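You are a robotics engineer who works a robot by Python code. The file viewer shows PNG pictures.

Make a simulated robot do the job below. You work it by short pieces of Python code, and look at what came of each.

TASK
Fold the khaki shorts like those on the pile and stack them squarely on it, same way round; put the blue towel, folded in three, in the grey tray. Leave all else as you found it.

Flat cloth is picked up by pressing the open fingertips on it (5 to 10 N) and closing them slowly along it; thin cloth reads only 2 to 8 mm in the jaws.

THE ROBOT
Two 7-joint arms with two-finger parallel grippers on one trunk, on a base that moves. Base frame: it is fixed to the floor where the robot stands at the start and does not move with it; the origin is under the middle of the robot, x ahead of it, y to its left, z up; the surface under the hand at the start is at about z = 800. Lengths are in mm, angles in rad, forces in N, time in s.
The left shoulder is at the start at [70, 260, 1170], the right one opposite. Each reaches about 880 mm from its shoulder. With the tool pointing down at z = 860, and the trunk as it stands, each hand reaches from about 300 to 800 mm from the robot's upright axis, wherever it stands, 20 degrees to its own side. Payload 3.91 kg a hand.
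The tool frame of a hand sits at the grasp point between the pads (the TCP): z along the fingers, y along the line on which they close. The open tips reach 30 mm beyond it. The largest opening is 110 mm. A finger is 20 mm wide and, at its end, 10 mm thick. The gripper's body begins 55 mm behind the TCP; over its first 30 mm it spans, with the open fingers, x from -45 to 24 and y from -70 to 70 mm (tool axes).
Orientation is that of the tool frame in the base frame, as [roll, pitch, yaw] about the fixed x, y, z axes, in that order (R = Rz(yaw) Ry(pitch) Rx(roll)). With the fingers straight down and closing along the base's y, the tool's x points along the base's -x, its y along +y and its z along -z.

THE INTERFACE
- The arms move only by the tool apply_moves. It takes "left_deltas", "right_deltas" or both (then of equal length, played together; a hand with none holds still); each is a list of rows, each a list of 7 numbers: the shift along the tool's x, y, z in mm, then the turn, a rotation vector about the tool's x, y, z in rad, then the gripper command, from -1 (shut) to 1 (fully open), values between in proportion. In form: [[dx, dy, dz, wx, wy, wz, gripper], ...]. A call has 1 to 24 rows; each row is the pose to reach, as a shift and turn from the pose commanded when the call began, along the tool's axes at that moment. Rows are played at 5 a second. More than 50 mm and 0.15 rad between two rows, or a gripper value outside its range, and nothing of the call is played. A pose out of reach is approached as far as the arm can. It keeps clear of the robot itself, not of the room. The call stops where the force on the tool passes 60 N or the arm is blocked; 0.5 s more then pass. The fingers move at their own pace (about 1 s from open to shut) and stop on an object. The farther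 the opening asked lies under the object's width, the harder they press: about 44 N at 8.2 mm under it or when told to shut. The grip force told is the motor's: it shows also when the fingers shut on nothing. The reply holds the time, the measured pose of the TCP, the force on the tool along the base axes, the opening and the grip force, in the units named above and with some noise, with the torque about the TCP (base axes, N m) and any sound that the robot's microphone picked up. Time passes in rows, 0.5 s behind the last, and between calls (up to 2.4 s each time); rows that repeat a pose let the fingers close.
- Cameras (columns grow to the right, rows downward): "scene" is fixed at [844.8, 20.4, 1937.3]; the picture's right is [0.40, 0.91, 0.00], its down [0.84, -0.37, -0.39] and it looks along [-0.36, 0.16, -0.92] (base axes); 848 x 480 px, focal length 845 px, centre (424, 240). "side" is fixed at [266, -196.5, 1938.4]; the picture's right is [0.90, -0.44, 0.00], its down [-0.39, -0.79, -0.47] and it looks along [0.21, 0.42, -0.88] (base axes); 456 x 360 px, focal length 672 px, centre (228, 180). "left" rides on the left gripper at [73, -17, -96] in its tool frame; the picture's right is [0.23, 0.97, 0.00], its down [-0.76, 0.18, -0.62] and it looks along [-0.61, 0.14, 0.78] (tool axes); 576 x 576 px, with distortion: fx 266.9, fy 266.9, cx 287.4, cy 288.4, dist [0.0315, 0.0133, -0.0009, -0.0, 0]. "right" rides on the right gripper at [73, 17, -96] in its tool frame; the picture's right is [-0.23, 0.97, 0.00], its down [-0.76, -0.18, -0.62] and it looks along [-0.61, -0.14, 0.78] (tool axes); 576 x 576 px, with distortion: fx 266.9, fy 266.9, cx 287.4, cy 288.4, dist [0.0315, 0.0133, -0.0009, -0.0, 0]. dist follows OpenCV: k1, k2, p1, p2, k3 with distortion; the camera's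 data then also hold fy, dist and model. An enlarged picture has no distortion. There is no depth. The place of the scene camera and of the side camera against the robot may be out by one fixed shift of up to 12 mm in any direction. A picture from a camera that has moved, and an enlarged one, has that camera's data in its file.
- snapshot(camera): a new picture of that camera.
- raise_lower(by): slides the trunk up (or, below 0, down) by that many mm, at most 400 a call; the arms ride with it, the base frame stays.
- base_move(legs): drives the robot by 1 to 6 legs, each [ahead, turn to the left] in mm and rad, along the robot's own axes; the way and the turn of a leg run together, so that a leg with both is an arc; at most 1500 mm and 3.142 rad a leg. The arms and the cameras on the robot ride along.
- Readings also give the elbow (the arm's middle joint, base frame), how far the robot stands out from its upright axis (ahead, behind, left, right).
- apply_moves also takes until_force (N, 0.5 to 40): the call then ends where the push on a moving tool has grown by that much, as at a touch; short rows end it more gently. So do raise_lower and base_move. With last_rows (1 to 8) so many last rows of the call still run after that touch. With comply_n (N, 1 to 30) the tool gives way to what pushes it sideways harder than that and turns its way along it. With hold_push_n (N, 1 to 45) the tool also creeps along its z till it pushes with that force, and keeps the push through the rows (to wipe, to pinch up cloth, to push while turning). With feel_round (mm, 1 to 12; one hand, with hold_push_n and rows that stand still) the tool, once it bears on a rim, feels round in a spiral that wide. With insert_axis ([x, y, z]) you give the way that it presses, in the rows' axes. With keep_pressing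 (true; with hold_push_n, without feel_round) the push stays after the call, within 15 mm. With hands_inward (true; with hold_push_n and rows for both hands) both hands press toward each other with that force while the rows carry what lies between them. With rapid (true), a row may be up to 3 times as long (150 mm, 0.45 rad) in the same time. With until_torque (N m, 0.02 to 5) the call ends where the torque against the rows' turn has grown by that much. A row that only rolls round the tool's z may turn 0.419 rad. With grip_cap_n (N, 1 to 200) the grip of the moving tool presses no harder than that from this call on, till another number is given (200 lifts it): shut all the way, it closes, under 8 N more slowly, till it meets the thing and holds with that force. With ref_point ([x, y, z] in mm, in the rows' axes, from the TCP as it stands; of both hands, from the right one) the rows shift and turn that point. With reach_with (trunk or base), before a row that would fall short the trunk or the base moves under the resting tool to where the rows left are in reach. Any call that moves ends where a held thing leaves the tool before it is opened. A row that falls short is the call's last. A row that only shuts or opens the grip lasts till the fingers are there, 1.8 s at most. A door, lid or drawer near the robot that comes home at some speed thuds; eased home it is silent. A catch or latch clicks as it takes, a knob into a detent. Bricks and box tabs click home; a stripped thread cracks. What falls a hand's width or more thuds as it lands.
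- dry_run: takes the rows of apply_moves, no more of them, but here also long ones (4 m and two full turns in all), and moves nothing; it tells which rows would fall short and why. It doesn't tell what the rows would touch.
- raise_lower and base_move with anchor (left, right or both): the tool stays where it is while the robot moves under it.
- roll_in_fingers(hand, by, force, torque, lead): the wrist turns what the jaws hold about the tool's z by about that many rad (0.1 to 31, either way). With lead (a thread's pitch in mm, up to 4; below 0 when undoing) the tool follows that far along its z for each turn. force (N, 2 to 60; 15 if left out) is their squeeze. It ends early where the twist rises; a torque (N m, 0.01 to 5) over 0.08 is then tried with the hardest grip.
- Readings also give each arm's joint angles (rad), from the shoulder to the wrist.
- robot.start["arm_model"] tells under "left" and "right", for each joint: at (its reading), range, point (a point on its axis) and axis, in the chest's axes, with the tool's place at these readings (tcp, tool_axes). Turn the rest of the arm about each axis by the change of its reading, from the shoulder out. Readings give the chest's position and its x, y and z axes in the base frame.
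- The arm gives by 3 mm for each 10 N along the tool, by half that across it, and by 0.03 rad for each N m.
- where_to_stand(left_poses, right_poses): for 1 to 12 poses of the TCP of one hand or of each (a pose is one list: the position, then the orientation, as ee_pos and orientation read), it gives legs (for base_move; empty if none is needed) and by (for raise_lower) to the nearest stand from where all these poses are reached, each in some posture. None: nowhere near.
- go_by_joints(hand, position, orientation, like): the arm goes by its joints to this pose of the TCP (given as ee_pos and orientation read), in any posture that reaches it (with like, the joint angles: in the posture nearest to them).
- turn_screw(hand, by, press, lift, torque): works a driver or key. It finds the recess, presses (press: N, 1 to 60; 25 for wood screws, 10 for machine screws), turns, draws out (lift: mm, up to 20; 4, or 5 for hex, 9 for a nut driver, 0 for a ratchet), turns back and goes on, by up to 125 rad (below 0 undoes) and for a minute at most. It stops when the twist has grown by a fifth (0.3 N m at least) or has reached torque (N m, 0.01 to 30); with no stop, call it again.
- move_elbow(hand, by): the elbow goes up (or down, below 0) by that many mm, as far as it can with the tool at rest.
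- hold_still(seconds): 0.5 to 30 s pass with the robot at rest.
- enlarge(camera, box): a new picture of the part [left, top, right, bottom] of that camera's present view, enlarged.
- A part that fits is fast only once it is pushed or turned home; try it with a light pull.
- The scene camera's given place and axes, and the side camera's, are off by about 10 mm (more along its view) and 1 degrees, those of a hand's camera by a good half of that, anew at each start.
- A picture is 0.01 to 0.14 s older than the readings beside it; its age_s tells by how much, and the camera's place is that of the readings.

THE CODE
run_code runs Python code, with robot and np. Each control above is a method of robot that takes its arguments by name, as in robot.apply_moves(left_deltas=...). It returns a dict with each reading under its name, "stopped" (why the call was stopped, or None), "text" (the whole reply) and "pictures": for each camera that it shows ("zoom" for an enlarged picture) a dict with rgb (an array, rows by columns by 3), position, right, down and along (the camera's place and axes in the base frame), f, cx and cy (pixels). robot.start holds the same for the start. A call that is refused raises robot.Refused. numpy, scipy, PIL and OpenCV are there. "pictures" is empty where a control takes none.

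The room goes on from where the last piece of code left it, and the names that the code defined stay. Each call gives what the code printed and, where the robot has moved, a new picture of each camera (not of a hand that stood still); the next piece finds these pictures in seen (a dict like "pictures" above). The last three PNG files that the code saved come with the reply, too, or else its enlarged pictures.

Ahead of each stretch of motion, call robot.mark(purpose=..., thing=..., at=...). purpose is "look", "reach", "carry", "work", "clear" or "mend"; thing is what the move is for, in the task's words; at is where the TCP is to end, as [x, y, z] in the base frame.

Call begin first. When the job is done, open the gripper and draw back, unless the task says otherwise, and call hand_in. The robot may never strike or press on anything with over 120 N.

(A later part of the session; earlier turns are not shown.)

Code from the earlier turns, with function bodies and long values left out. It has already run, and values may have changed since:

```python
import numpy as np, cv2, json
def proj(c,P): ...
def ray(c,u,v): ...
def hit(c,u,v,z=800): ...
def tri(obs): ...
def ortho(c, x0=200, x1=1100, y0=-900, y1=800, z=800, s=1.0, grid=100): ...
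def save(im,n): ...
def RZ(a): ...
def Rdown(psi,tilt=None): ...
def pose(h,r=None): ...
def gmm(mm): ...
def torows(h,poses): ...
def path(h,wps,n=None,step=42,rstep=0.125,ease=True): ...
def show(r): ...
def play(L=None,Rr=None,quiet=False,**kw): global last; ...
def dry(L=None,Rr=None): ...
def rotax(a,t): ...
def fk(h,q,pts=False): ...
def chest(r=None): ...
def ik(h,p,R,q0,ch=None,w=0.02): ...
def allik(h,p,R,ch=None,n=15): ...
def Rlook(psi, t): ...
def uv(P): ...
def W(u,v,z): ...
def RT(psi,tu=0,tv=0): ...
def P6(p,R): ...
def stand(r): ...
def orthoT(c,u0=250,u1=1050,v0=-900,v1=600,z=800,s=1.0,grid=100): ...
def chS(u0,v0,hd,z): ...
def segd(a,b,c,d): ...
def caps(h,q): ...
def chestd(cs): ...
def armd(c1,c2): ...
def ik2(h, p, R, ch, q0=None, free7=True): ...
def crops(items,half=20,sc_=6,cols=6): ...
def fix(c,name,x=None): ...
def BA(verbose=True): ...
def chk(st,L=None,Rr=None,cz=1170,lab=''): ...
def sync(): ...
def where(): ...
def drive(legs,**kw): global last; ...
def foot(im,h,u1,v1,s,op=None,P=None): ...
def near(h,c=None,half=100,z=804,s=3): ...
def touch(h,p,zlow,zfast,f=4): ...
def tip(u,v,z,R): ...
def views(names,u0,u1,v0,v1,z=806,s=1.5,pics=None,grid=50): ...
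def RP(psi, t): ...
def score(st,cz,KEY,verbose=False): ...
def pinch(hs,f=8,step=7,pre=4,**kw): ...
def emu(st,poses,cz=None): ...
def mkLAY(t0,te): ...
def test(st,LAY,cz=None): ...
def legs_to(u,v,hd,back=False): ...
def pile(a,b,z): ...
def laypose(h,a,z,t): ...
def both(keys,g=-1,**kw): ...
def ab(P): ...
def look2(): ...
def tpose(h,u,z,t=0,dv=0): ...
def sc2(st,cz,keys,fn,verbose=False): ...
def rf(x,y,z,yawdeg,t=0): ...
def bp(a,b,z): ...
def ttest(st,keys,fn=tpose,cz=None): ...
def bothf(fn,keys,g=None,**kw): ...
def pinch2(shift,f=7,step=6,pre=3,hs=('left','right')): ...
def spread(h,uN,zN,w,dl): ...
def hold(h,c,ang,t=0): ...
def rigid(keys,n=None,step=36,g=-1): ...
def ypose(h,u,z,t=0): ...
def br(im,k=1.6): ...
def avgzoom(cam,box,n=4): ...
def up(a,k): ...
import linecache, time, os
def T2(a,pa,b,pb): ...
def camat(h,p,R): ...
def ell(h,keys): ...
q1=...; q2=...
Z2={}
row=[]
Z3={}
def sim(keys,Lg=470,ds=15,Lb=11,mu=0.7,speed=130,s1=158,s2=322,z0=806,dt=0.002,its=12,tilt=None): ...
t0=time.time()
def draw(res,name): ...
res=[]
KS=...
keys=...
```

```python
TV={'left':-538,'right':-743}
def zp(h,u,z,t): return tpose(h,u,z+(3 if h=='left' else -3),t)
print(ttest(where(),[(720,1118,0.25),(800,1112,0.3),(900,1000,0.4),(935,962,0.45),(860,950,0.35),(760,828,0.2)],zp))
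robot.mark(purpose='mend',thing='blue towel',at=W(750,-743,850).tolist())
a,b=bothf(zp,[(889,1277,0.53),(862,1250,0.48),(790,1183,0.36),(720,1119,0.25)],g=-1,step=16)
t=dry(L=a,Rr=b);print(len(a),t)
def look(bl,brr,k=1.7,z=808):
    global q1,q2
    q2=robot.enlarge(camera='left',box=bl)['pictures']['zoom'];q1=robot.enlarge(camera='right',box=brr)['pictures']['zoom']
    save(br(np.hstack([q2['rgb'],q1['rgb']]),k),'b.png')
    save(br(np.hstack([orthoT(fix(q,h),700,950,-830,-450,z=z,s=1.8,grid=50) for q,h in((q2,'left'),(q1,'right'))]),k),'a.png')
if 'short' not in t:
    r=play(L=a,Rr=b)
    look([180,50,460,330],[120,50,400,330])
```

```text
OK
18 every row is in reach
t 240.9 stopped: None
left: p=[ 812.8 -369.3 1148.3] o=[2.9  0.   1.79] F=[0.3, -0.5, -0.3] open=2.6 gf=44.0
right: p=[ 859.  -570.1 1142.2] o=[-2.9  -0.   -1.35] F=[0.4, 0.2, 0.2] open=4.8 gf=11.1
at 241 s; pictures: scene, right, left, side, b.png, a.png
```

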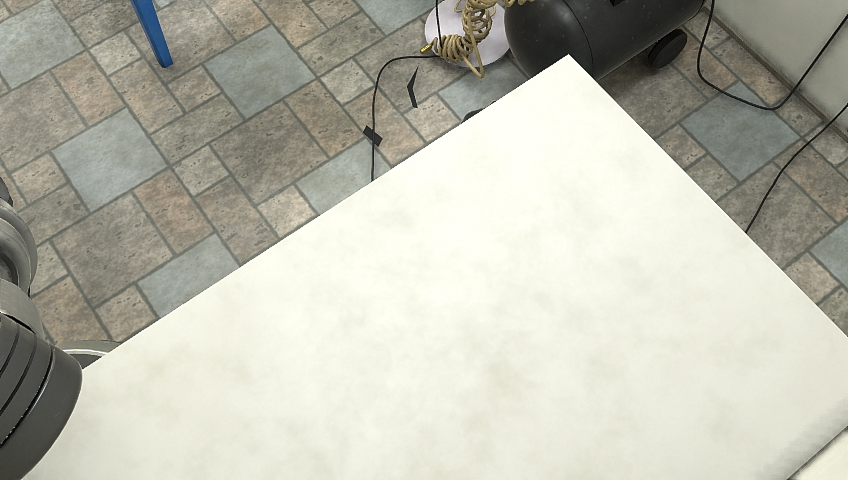

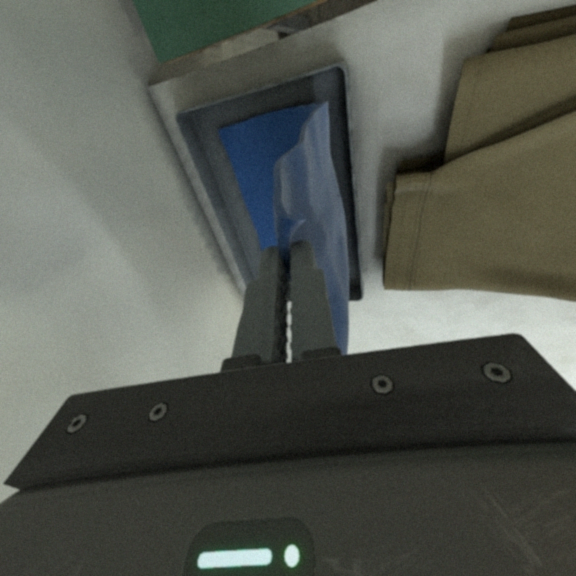

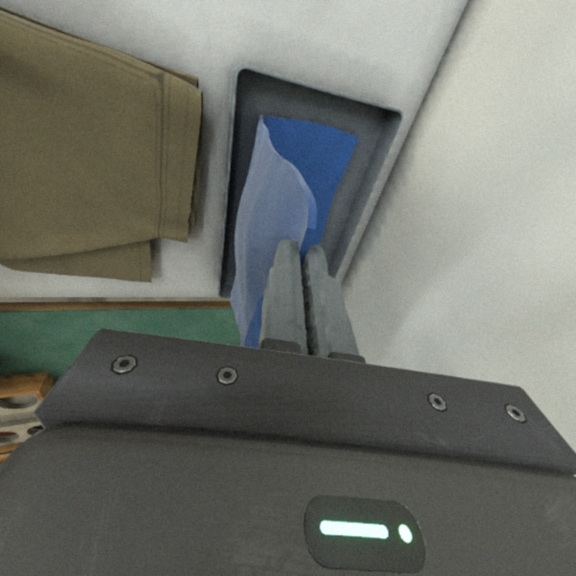

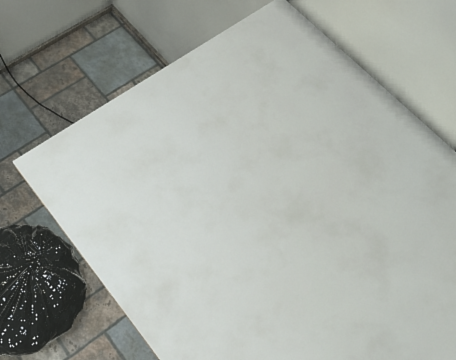

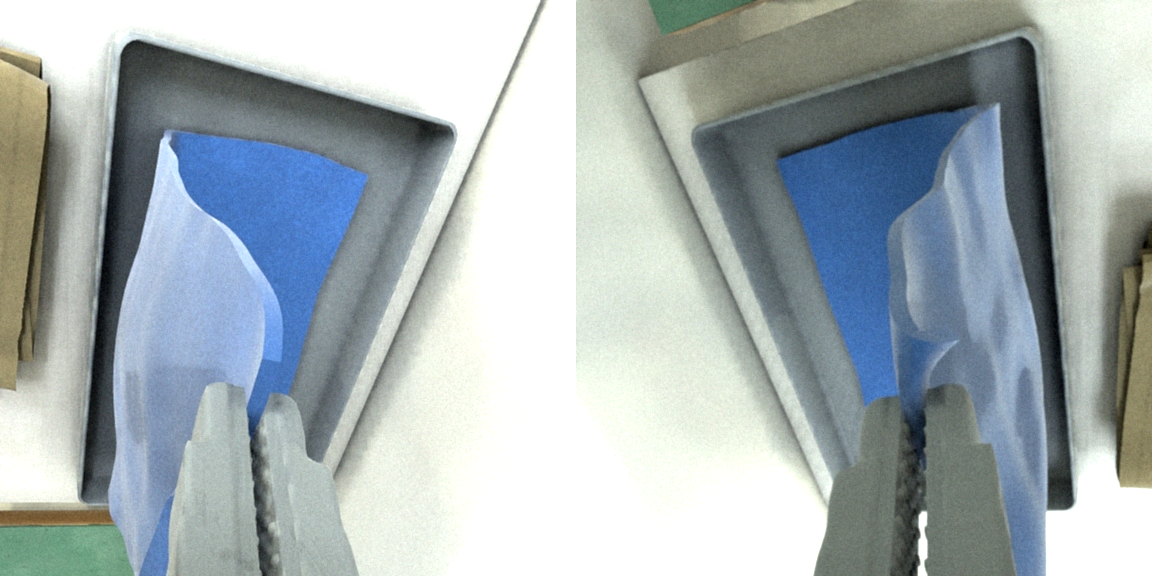

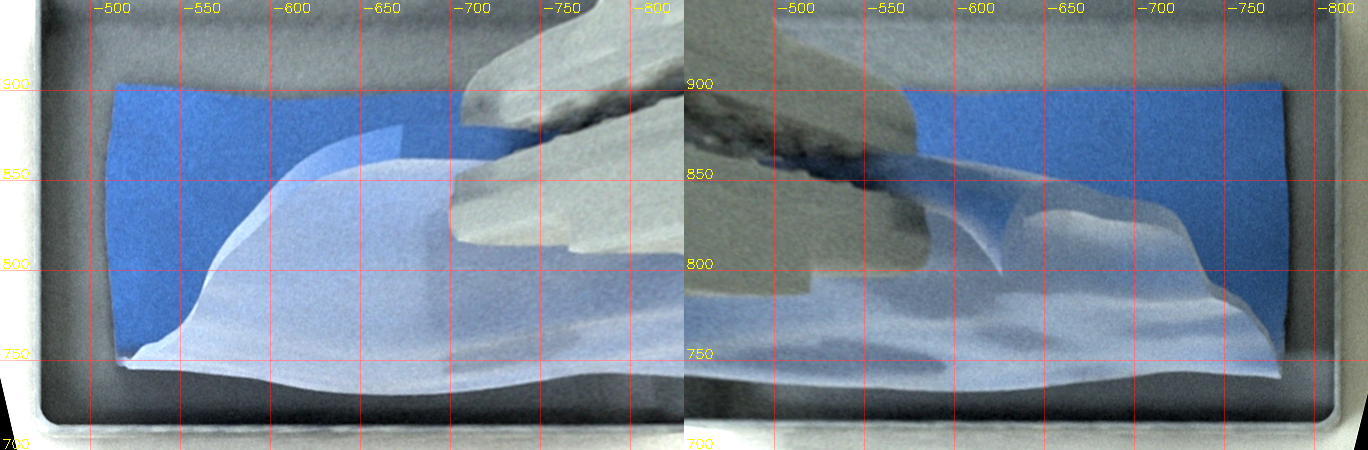

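```python
TV={'left':-541,'right':-746}
a,b=bothf(zp,[(748,1118,0.26),(796,1106,0.3),(850,1051,0.35),(902,997,0.39),(919,958,0.4)],g=-1,step=16)
t=dry(L=a,Rr=b);print(len(a),t)
if 'short' not in t:
    r=play(L=a,Rr=b)
    look([0,20,340,360],[236,10,576,350])
```

```text
20 every row is in reach
t 247.4 stopped: None
left: p=[1003.3 -330.5  985.2] o=[2.74 0.   1.79] F=[0.0, -0.3, -0.1] open=2.6 gf=44.2
right: p=[1048.6 -532.1  978.5] o=[-2.75  0.   -1.35] F=[0.1, 0.4, 0.3] open=4.8 gf=11.2
at 248 s; pictures: scene, right, left, side, b.png, a.png
```

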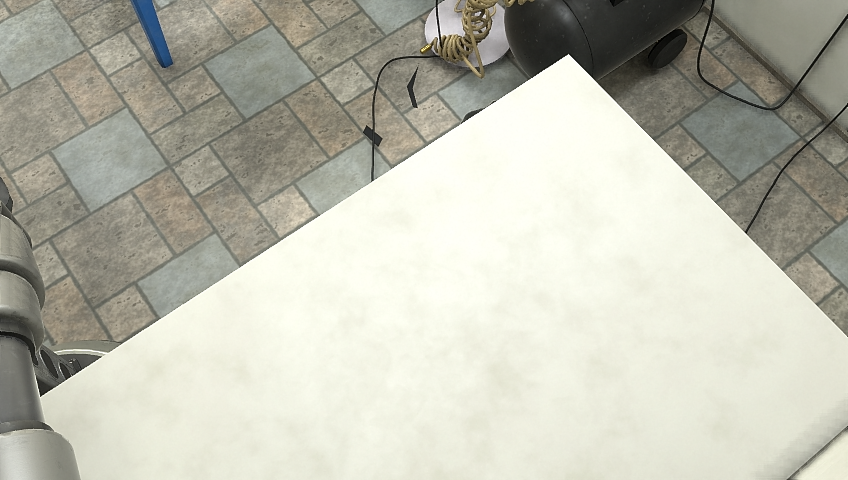

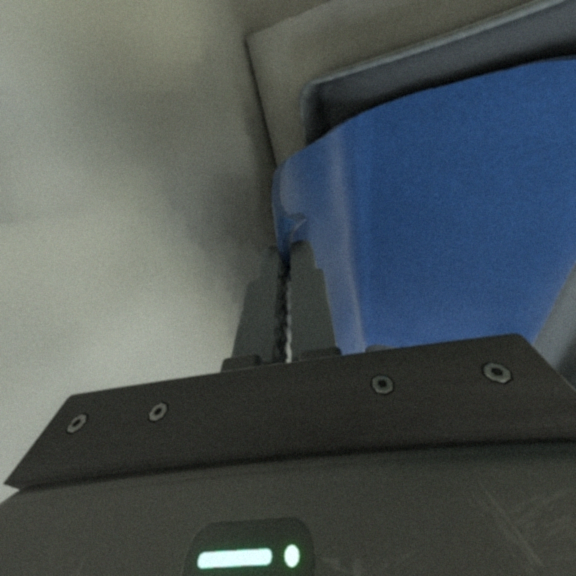

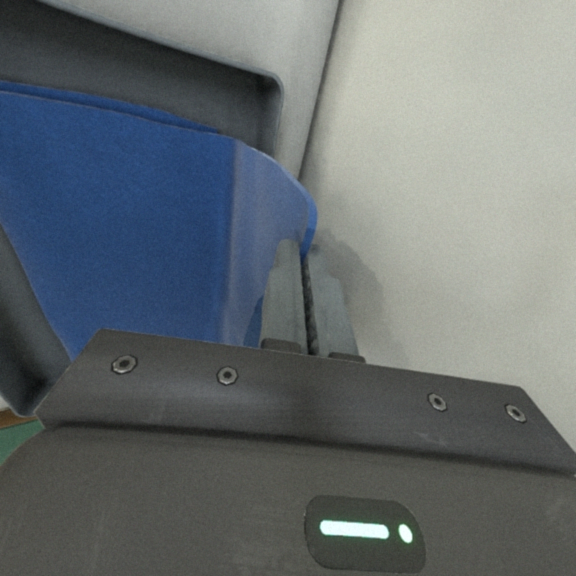

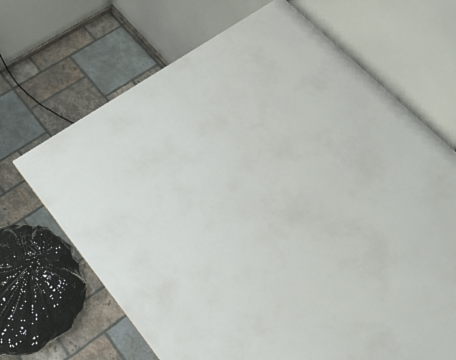

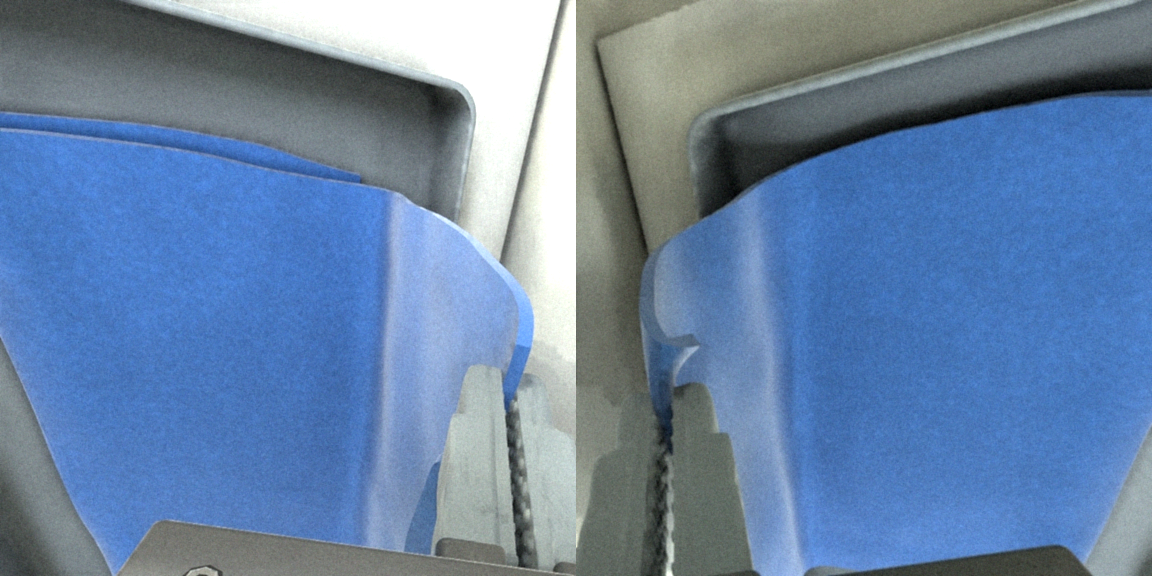

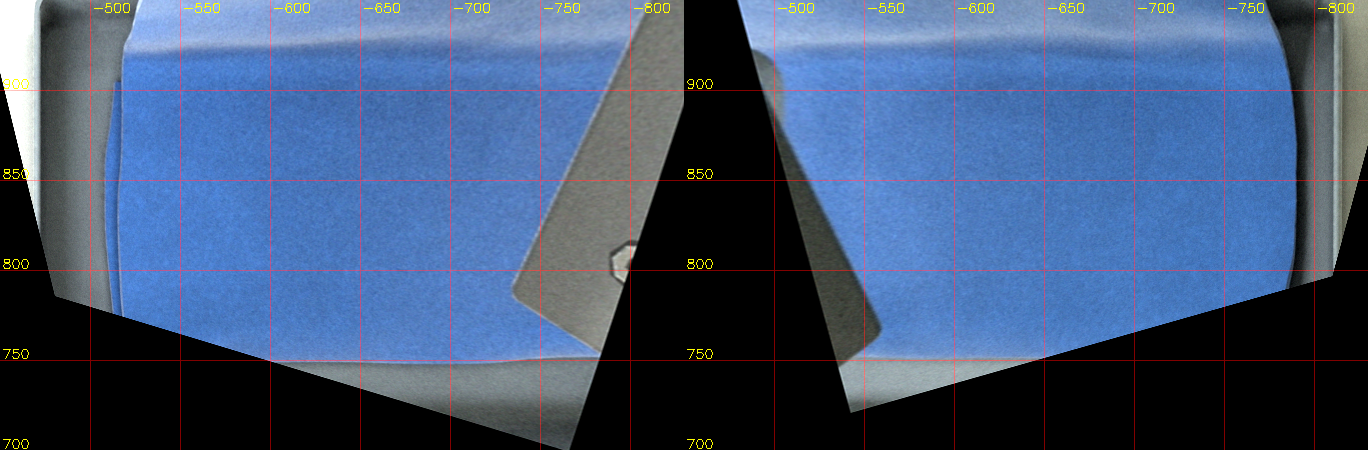

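```python
TV={'left':-541,'right':-745}
def zq(h,u,z,t):
    s=1 if h=='left' else -1;k=np.clip((z-830)/125,0,1)
    return tpose(h,u-s*2.5*(1-k**2),z+s*3*k,t)
a,b=bothf(zq,[(900,962,0.38),(862,950,0.33),(818,907,0.27),(785,862,0.22),(769,833,0.2)],g=-1,step=16)
t=dry(L=a,Rr=b);print(len(a),t)
if 'short' not in t:
    r=play(L=a,Rr=b)
    look([200,90,520,410],[50,80,370,400],z=815)
```

```text
15 every row is in reach
t 251.0 stopped: None
left: p=[ 859.9 -362.6  859.1] o=[2.94 0.01 1.79] F=[0.2, 0.0, 0.3] open=2.6 gf=43.9
right: p=[ 909.9 -562.2  859. ] o=[-2.95  0.   -1.36] F=[0.0, -0.2, 0.5] open=4.8 gf=11.4
at 251 s; pictures: scene, right, left, side, b.png, a.png
```

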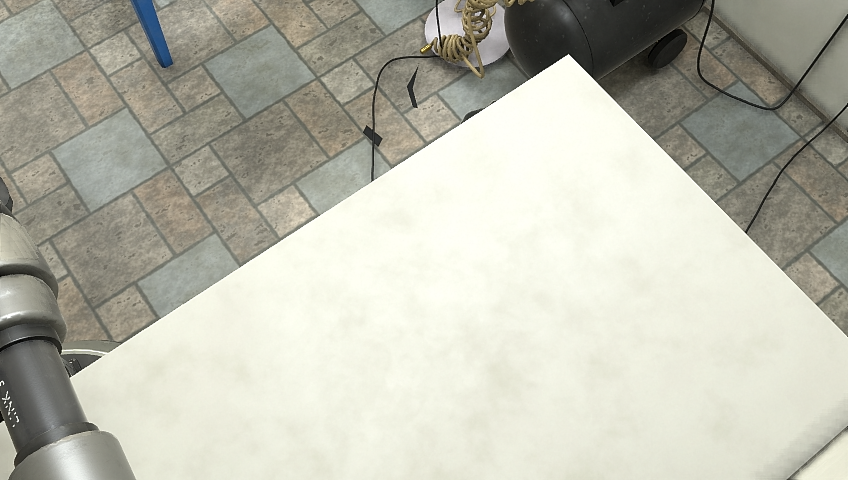

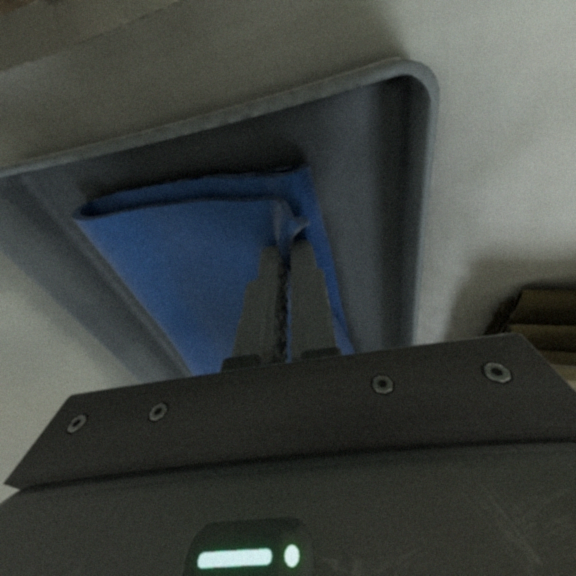

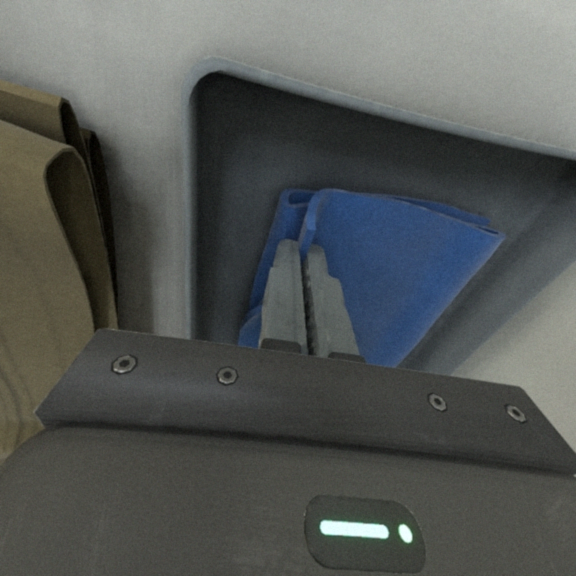

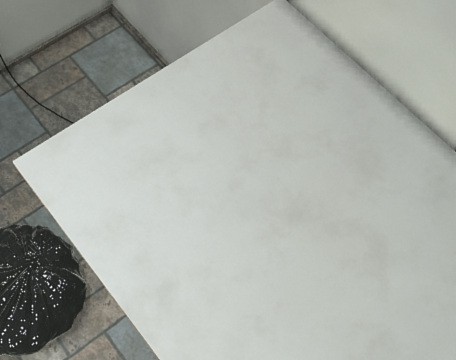

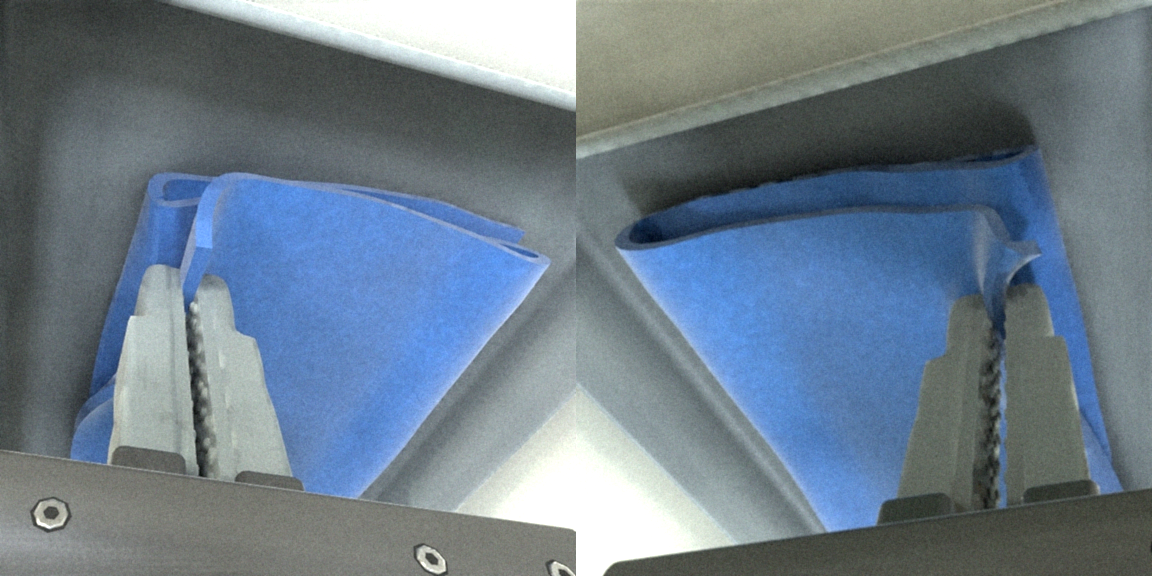

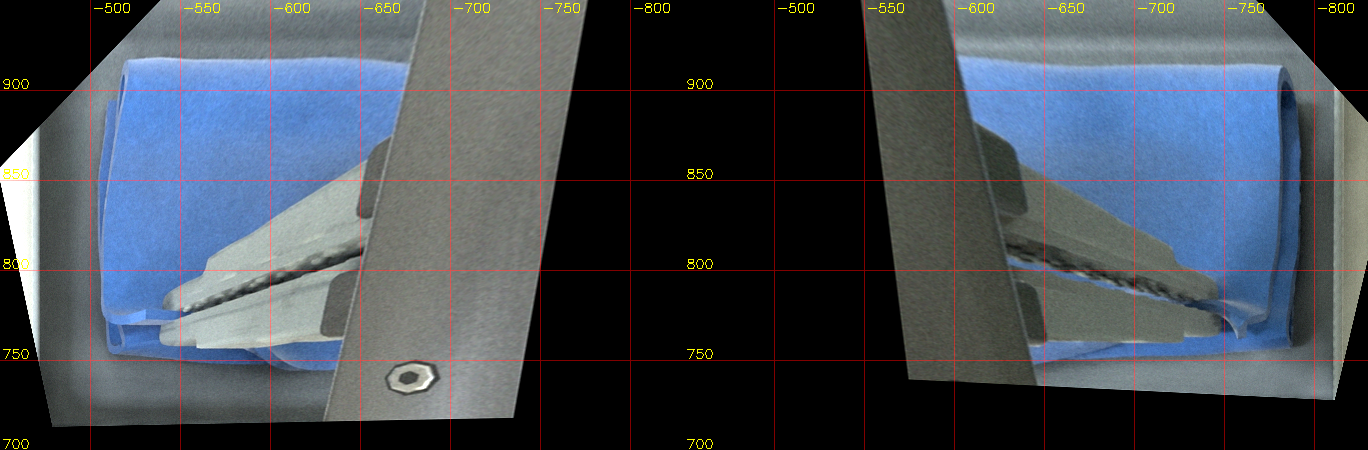

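```python
robot.mark(purpose='clear',thing='blue towel',at=W(785,-745,930).tolist())
ks=[(769,833,0.2),(768,834,0.2),(763,835,0.18),(756,838,0.15),(755,850,0.1),(763,868,0.06),(778,892,0.03),(790,905,0.02)]
gs=[gmm(x) for x in (20,26,26,26,34,50,75,100)]
def zr_(h,u,z,t): return tpose(h,u-(2.5 if h=='left' else -2.5),z,t)
a=[(*zr_('left',*k),g) for k,g in zip(ks,gs)];b=[(*zr_('right',*k),g) for k,g in zip(ks,gs)]
t=dry(L=a,Rr=b);print(len(a),t)
if 'short' not in t:
    r=play(L=a,Rr=b)
    look([160,60,480,380],[100,60,420,380],z=815)
```

```text
8 every row is in reach
t 253.5 stopped: None
left: p=[ 885.7 -356.6  931.8] o=[ 3.12 -0.    1.79] F=[0.0, -0.2, 0.3] open=99.8 gf=0.0
right: p=[ 935.7 -555.4  931.9] o=[-3.13 -0.   -1.36] F=[0.1, 0.2, 0.3] open=99.8 gf=0.0
at 253 s; pictures: scene, right, left, side, b.png, a.png
```

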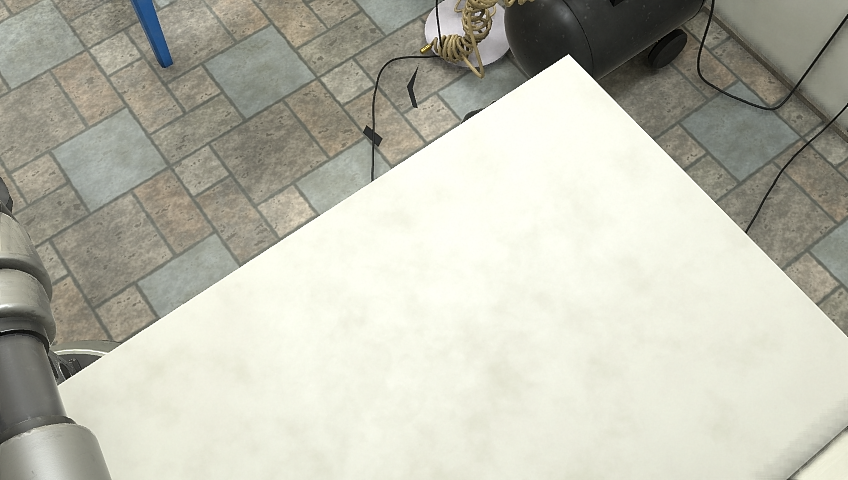

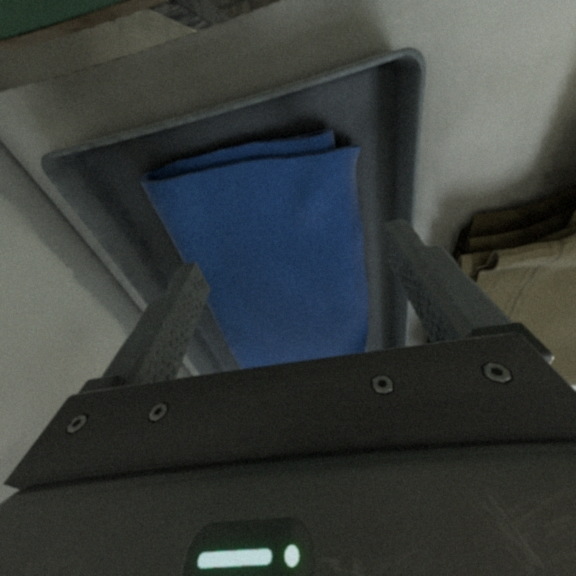

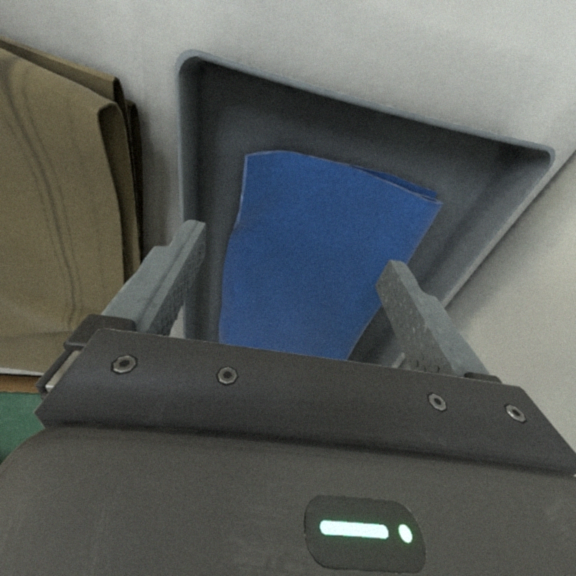

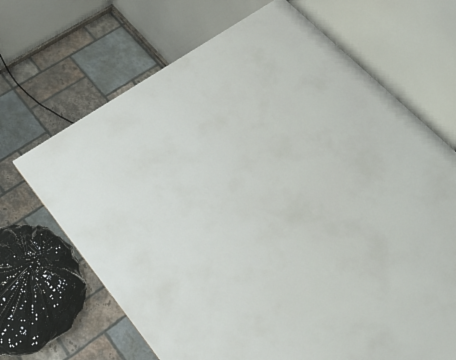

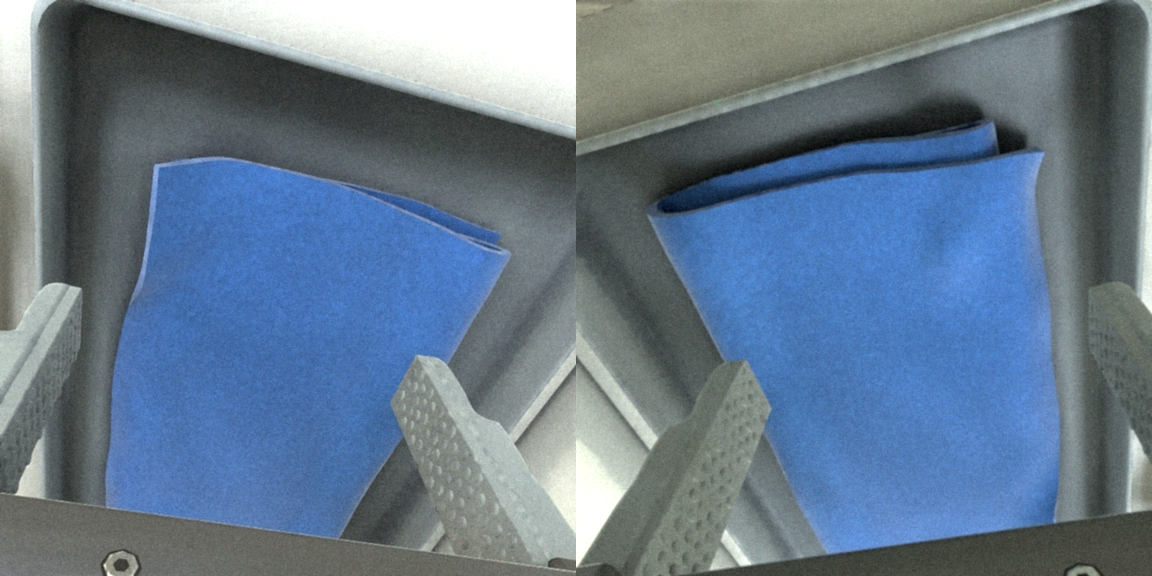

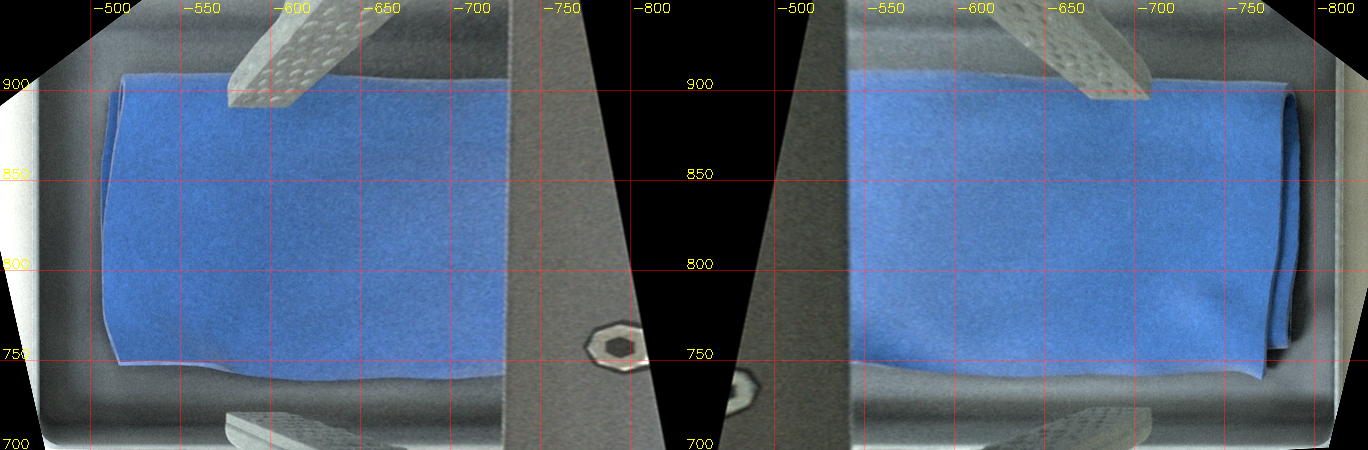

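```python
TV={'left':-470,'right':-760}
robot.mark(purpose='clear',thing='blue towel',at=W(600,-760,1110).tolist())
a=path('left',[(*tpose('left',740,985,0.05,-55),1),(*tpose('left',600,1080,0.05),1)],step=36)
b=path('right',[(*tpose('right',740,985,0.05,10),1),(*tpose('right',600,1080,0.05),1)],n=len(a))
t=dry(L=a,Rr=b);print(len(a),len(b),t)
if 'short' not in t:
    r=play(L=a,Rr=b)
    save(br(views(['left','right'],340,1000,-860,-420,z=835,s=1.5),1.4),'a.png')
```

```text
9 9 every row is in reach
t 256.5 stopped: None
left: p=[ 686.9 -328.1 1106.3] o=[3.09 0.   1.79] F=[0.1, -0.5, 0.2] open=108.8 gf=0.2
right: p=[ 751.8 -611.9 1107.6] o=[-3.1  -0.01 -1.36] F=[0.2, 0.0, 0.4] open=107.8 gf=0.1
at 257 s; pictures: scene, right, left, side, a.png
```

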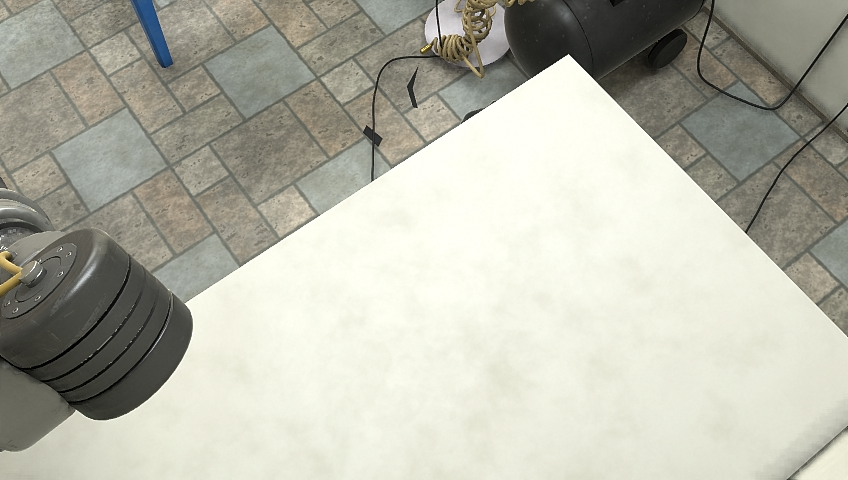

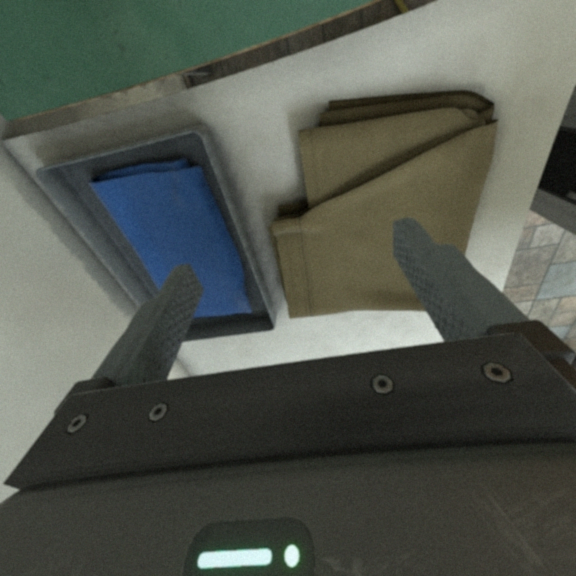

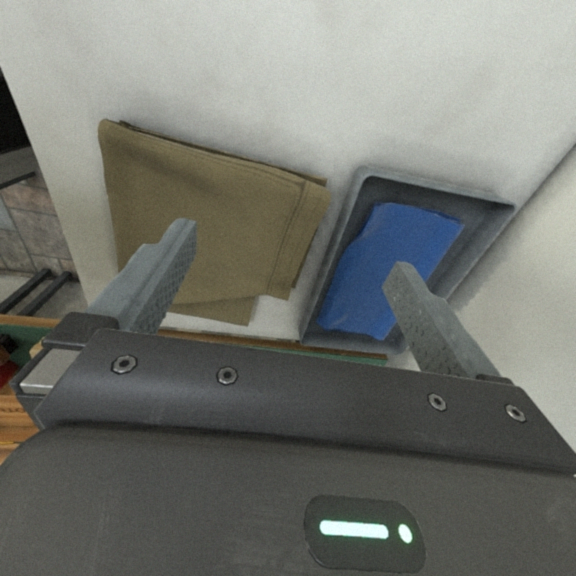

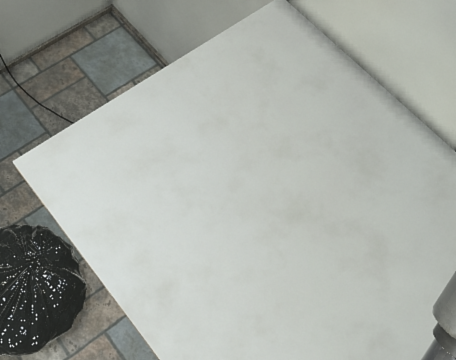

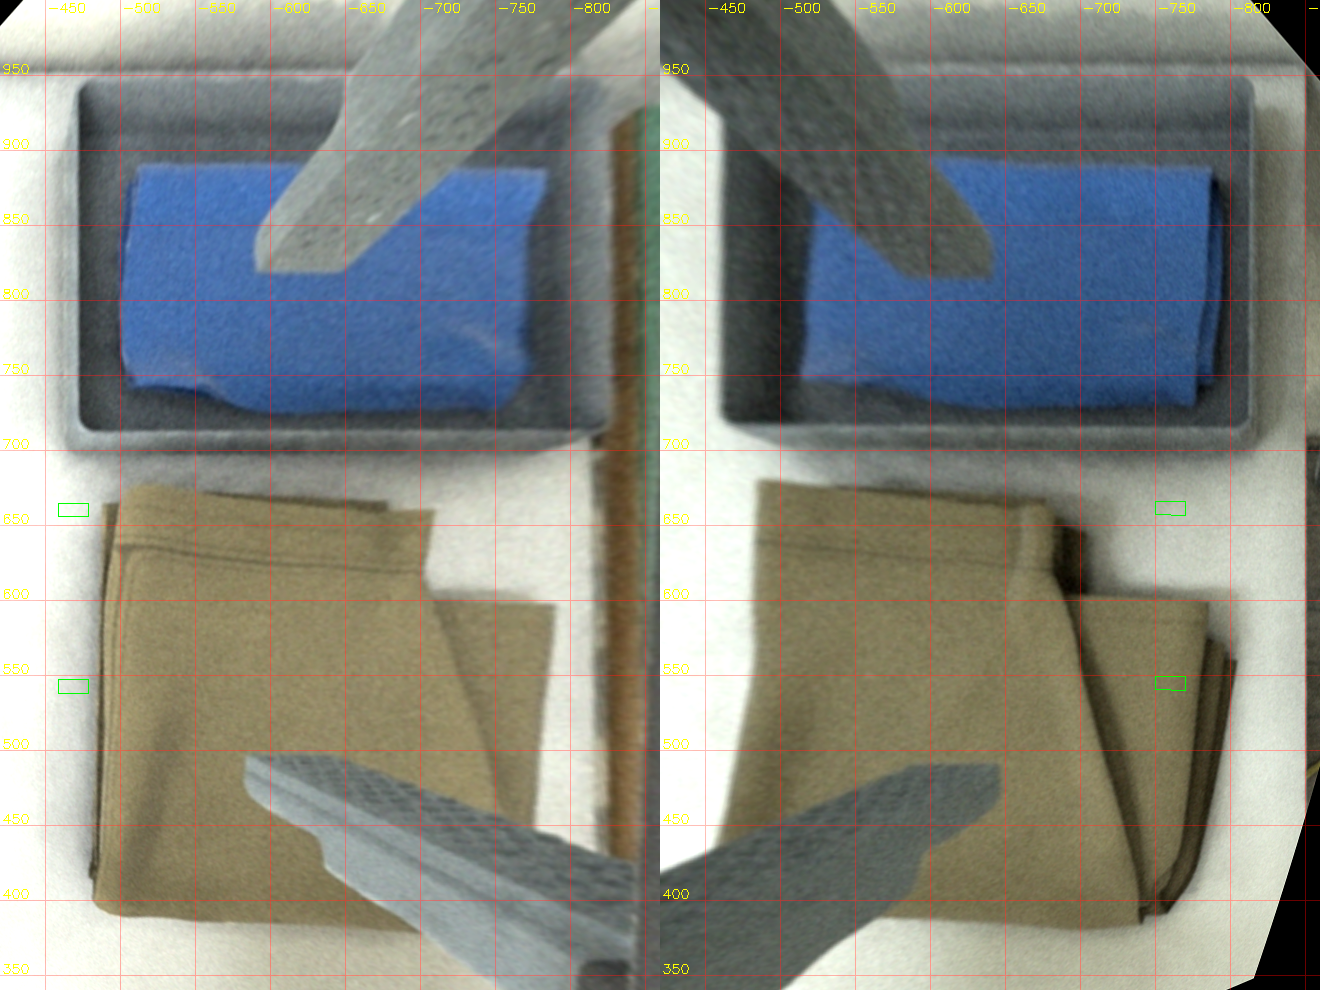

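```python
z1=avgzoom('left',[80,90,350,360],n=4);z2=avgzoom('right',[255,70,515,330],n=4)
save(up(br(np.hstack([z1['rgb'],z2['rgb']]),1.6),1.3),'a.png')
z3=avgzoom('left',[300,160,500,360],n=4);z4=avgzoom('right',[70,130,280,340],n=4)
save(up(br(np.hstack([z3['rgb'],z4['rgb']]),1.8),1.3),'b.png')
```

```text
at 257 s; pictures: a.png, b.png
```

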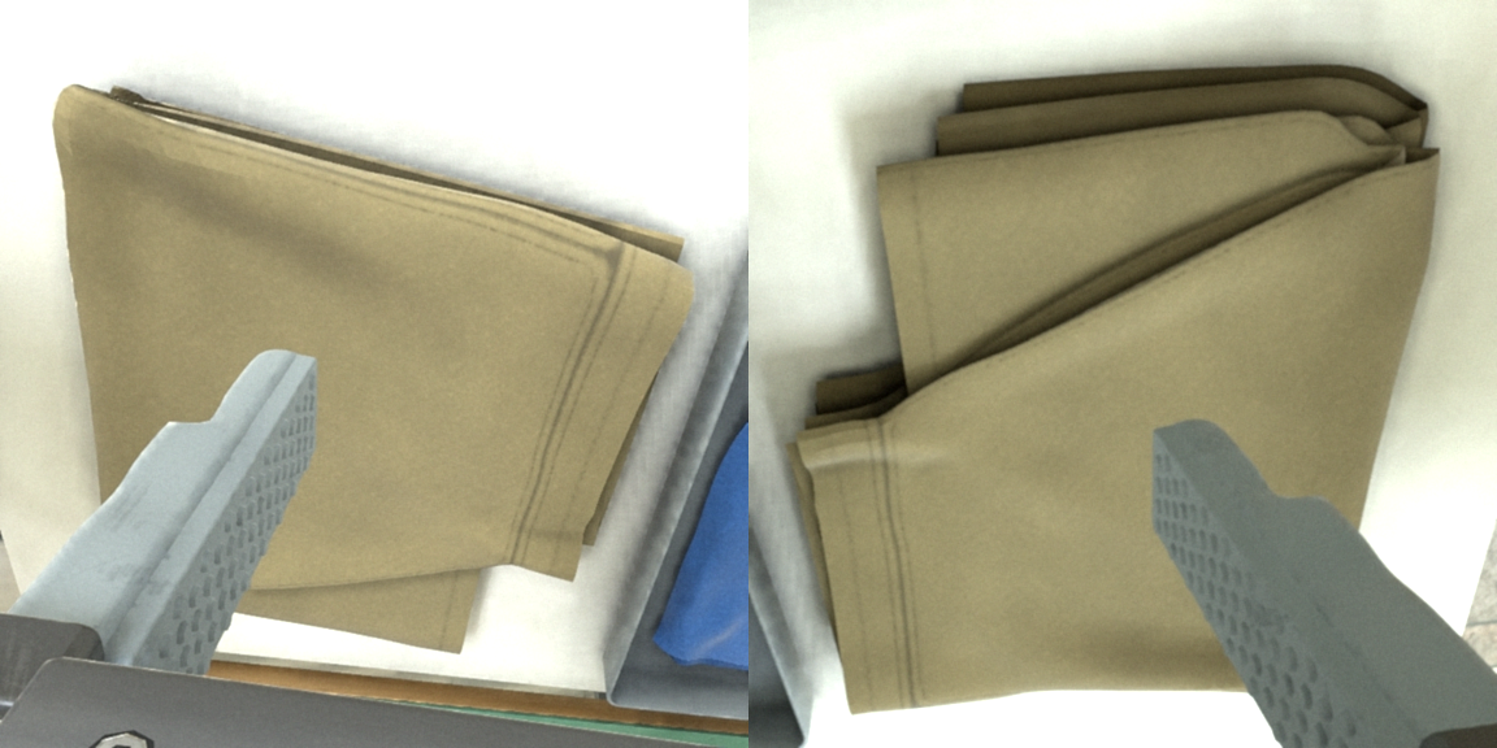

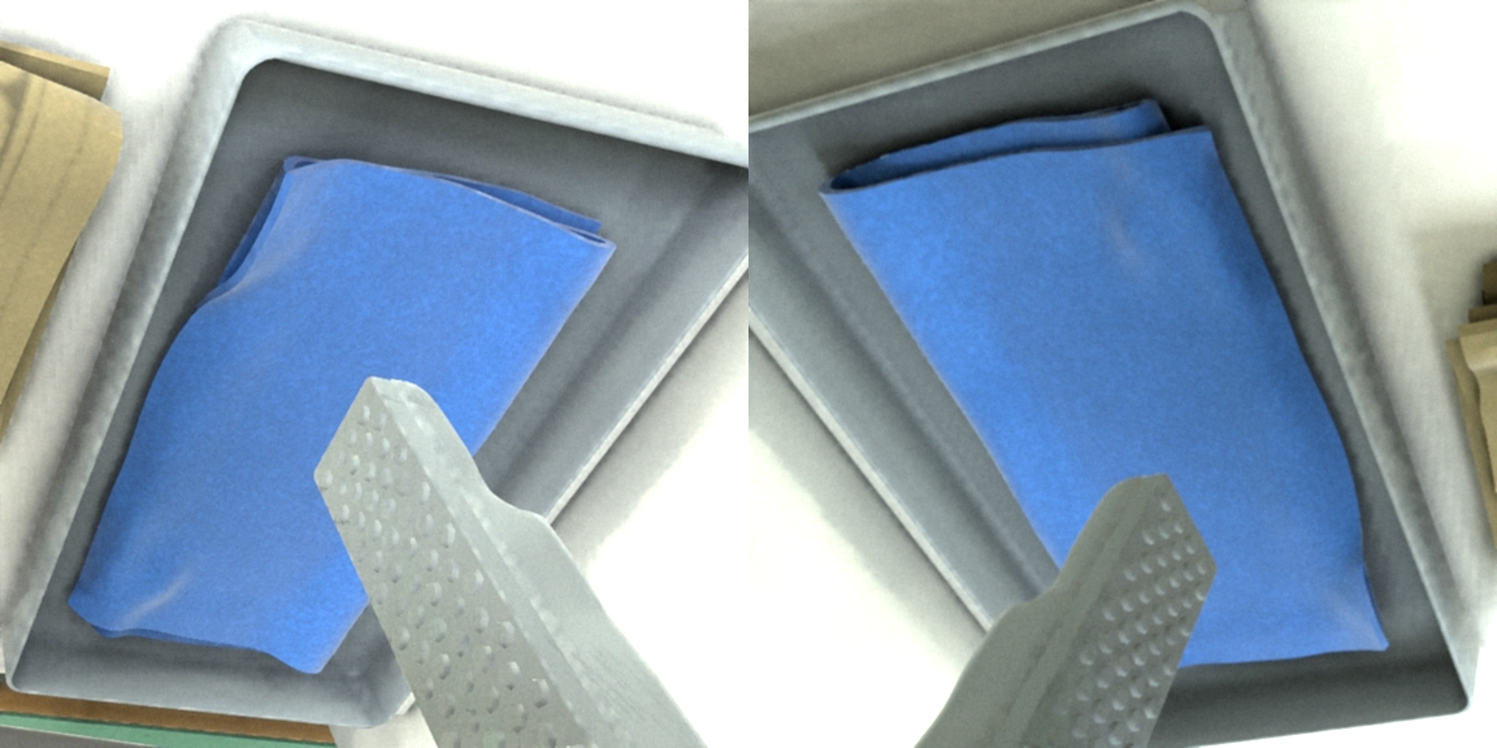

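Request:
hand_in()

```text
Handed in.
```

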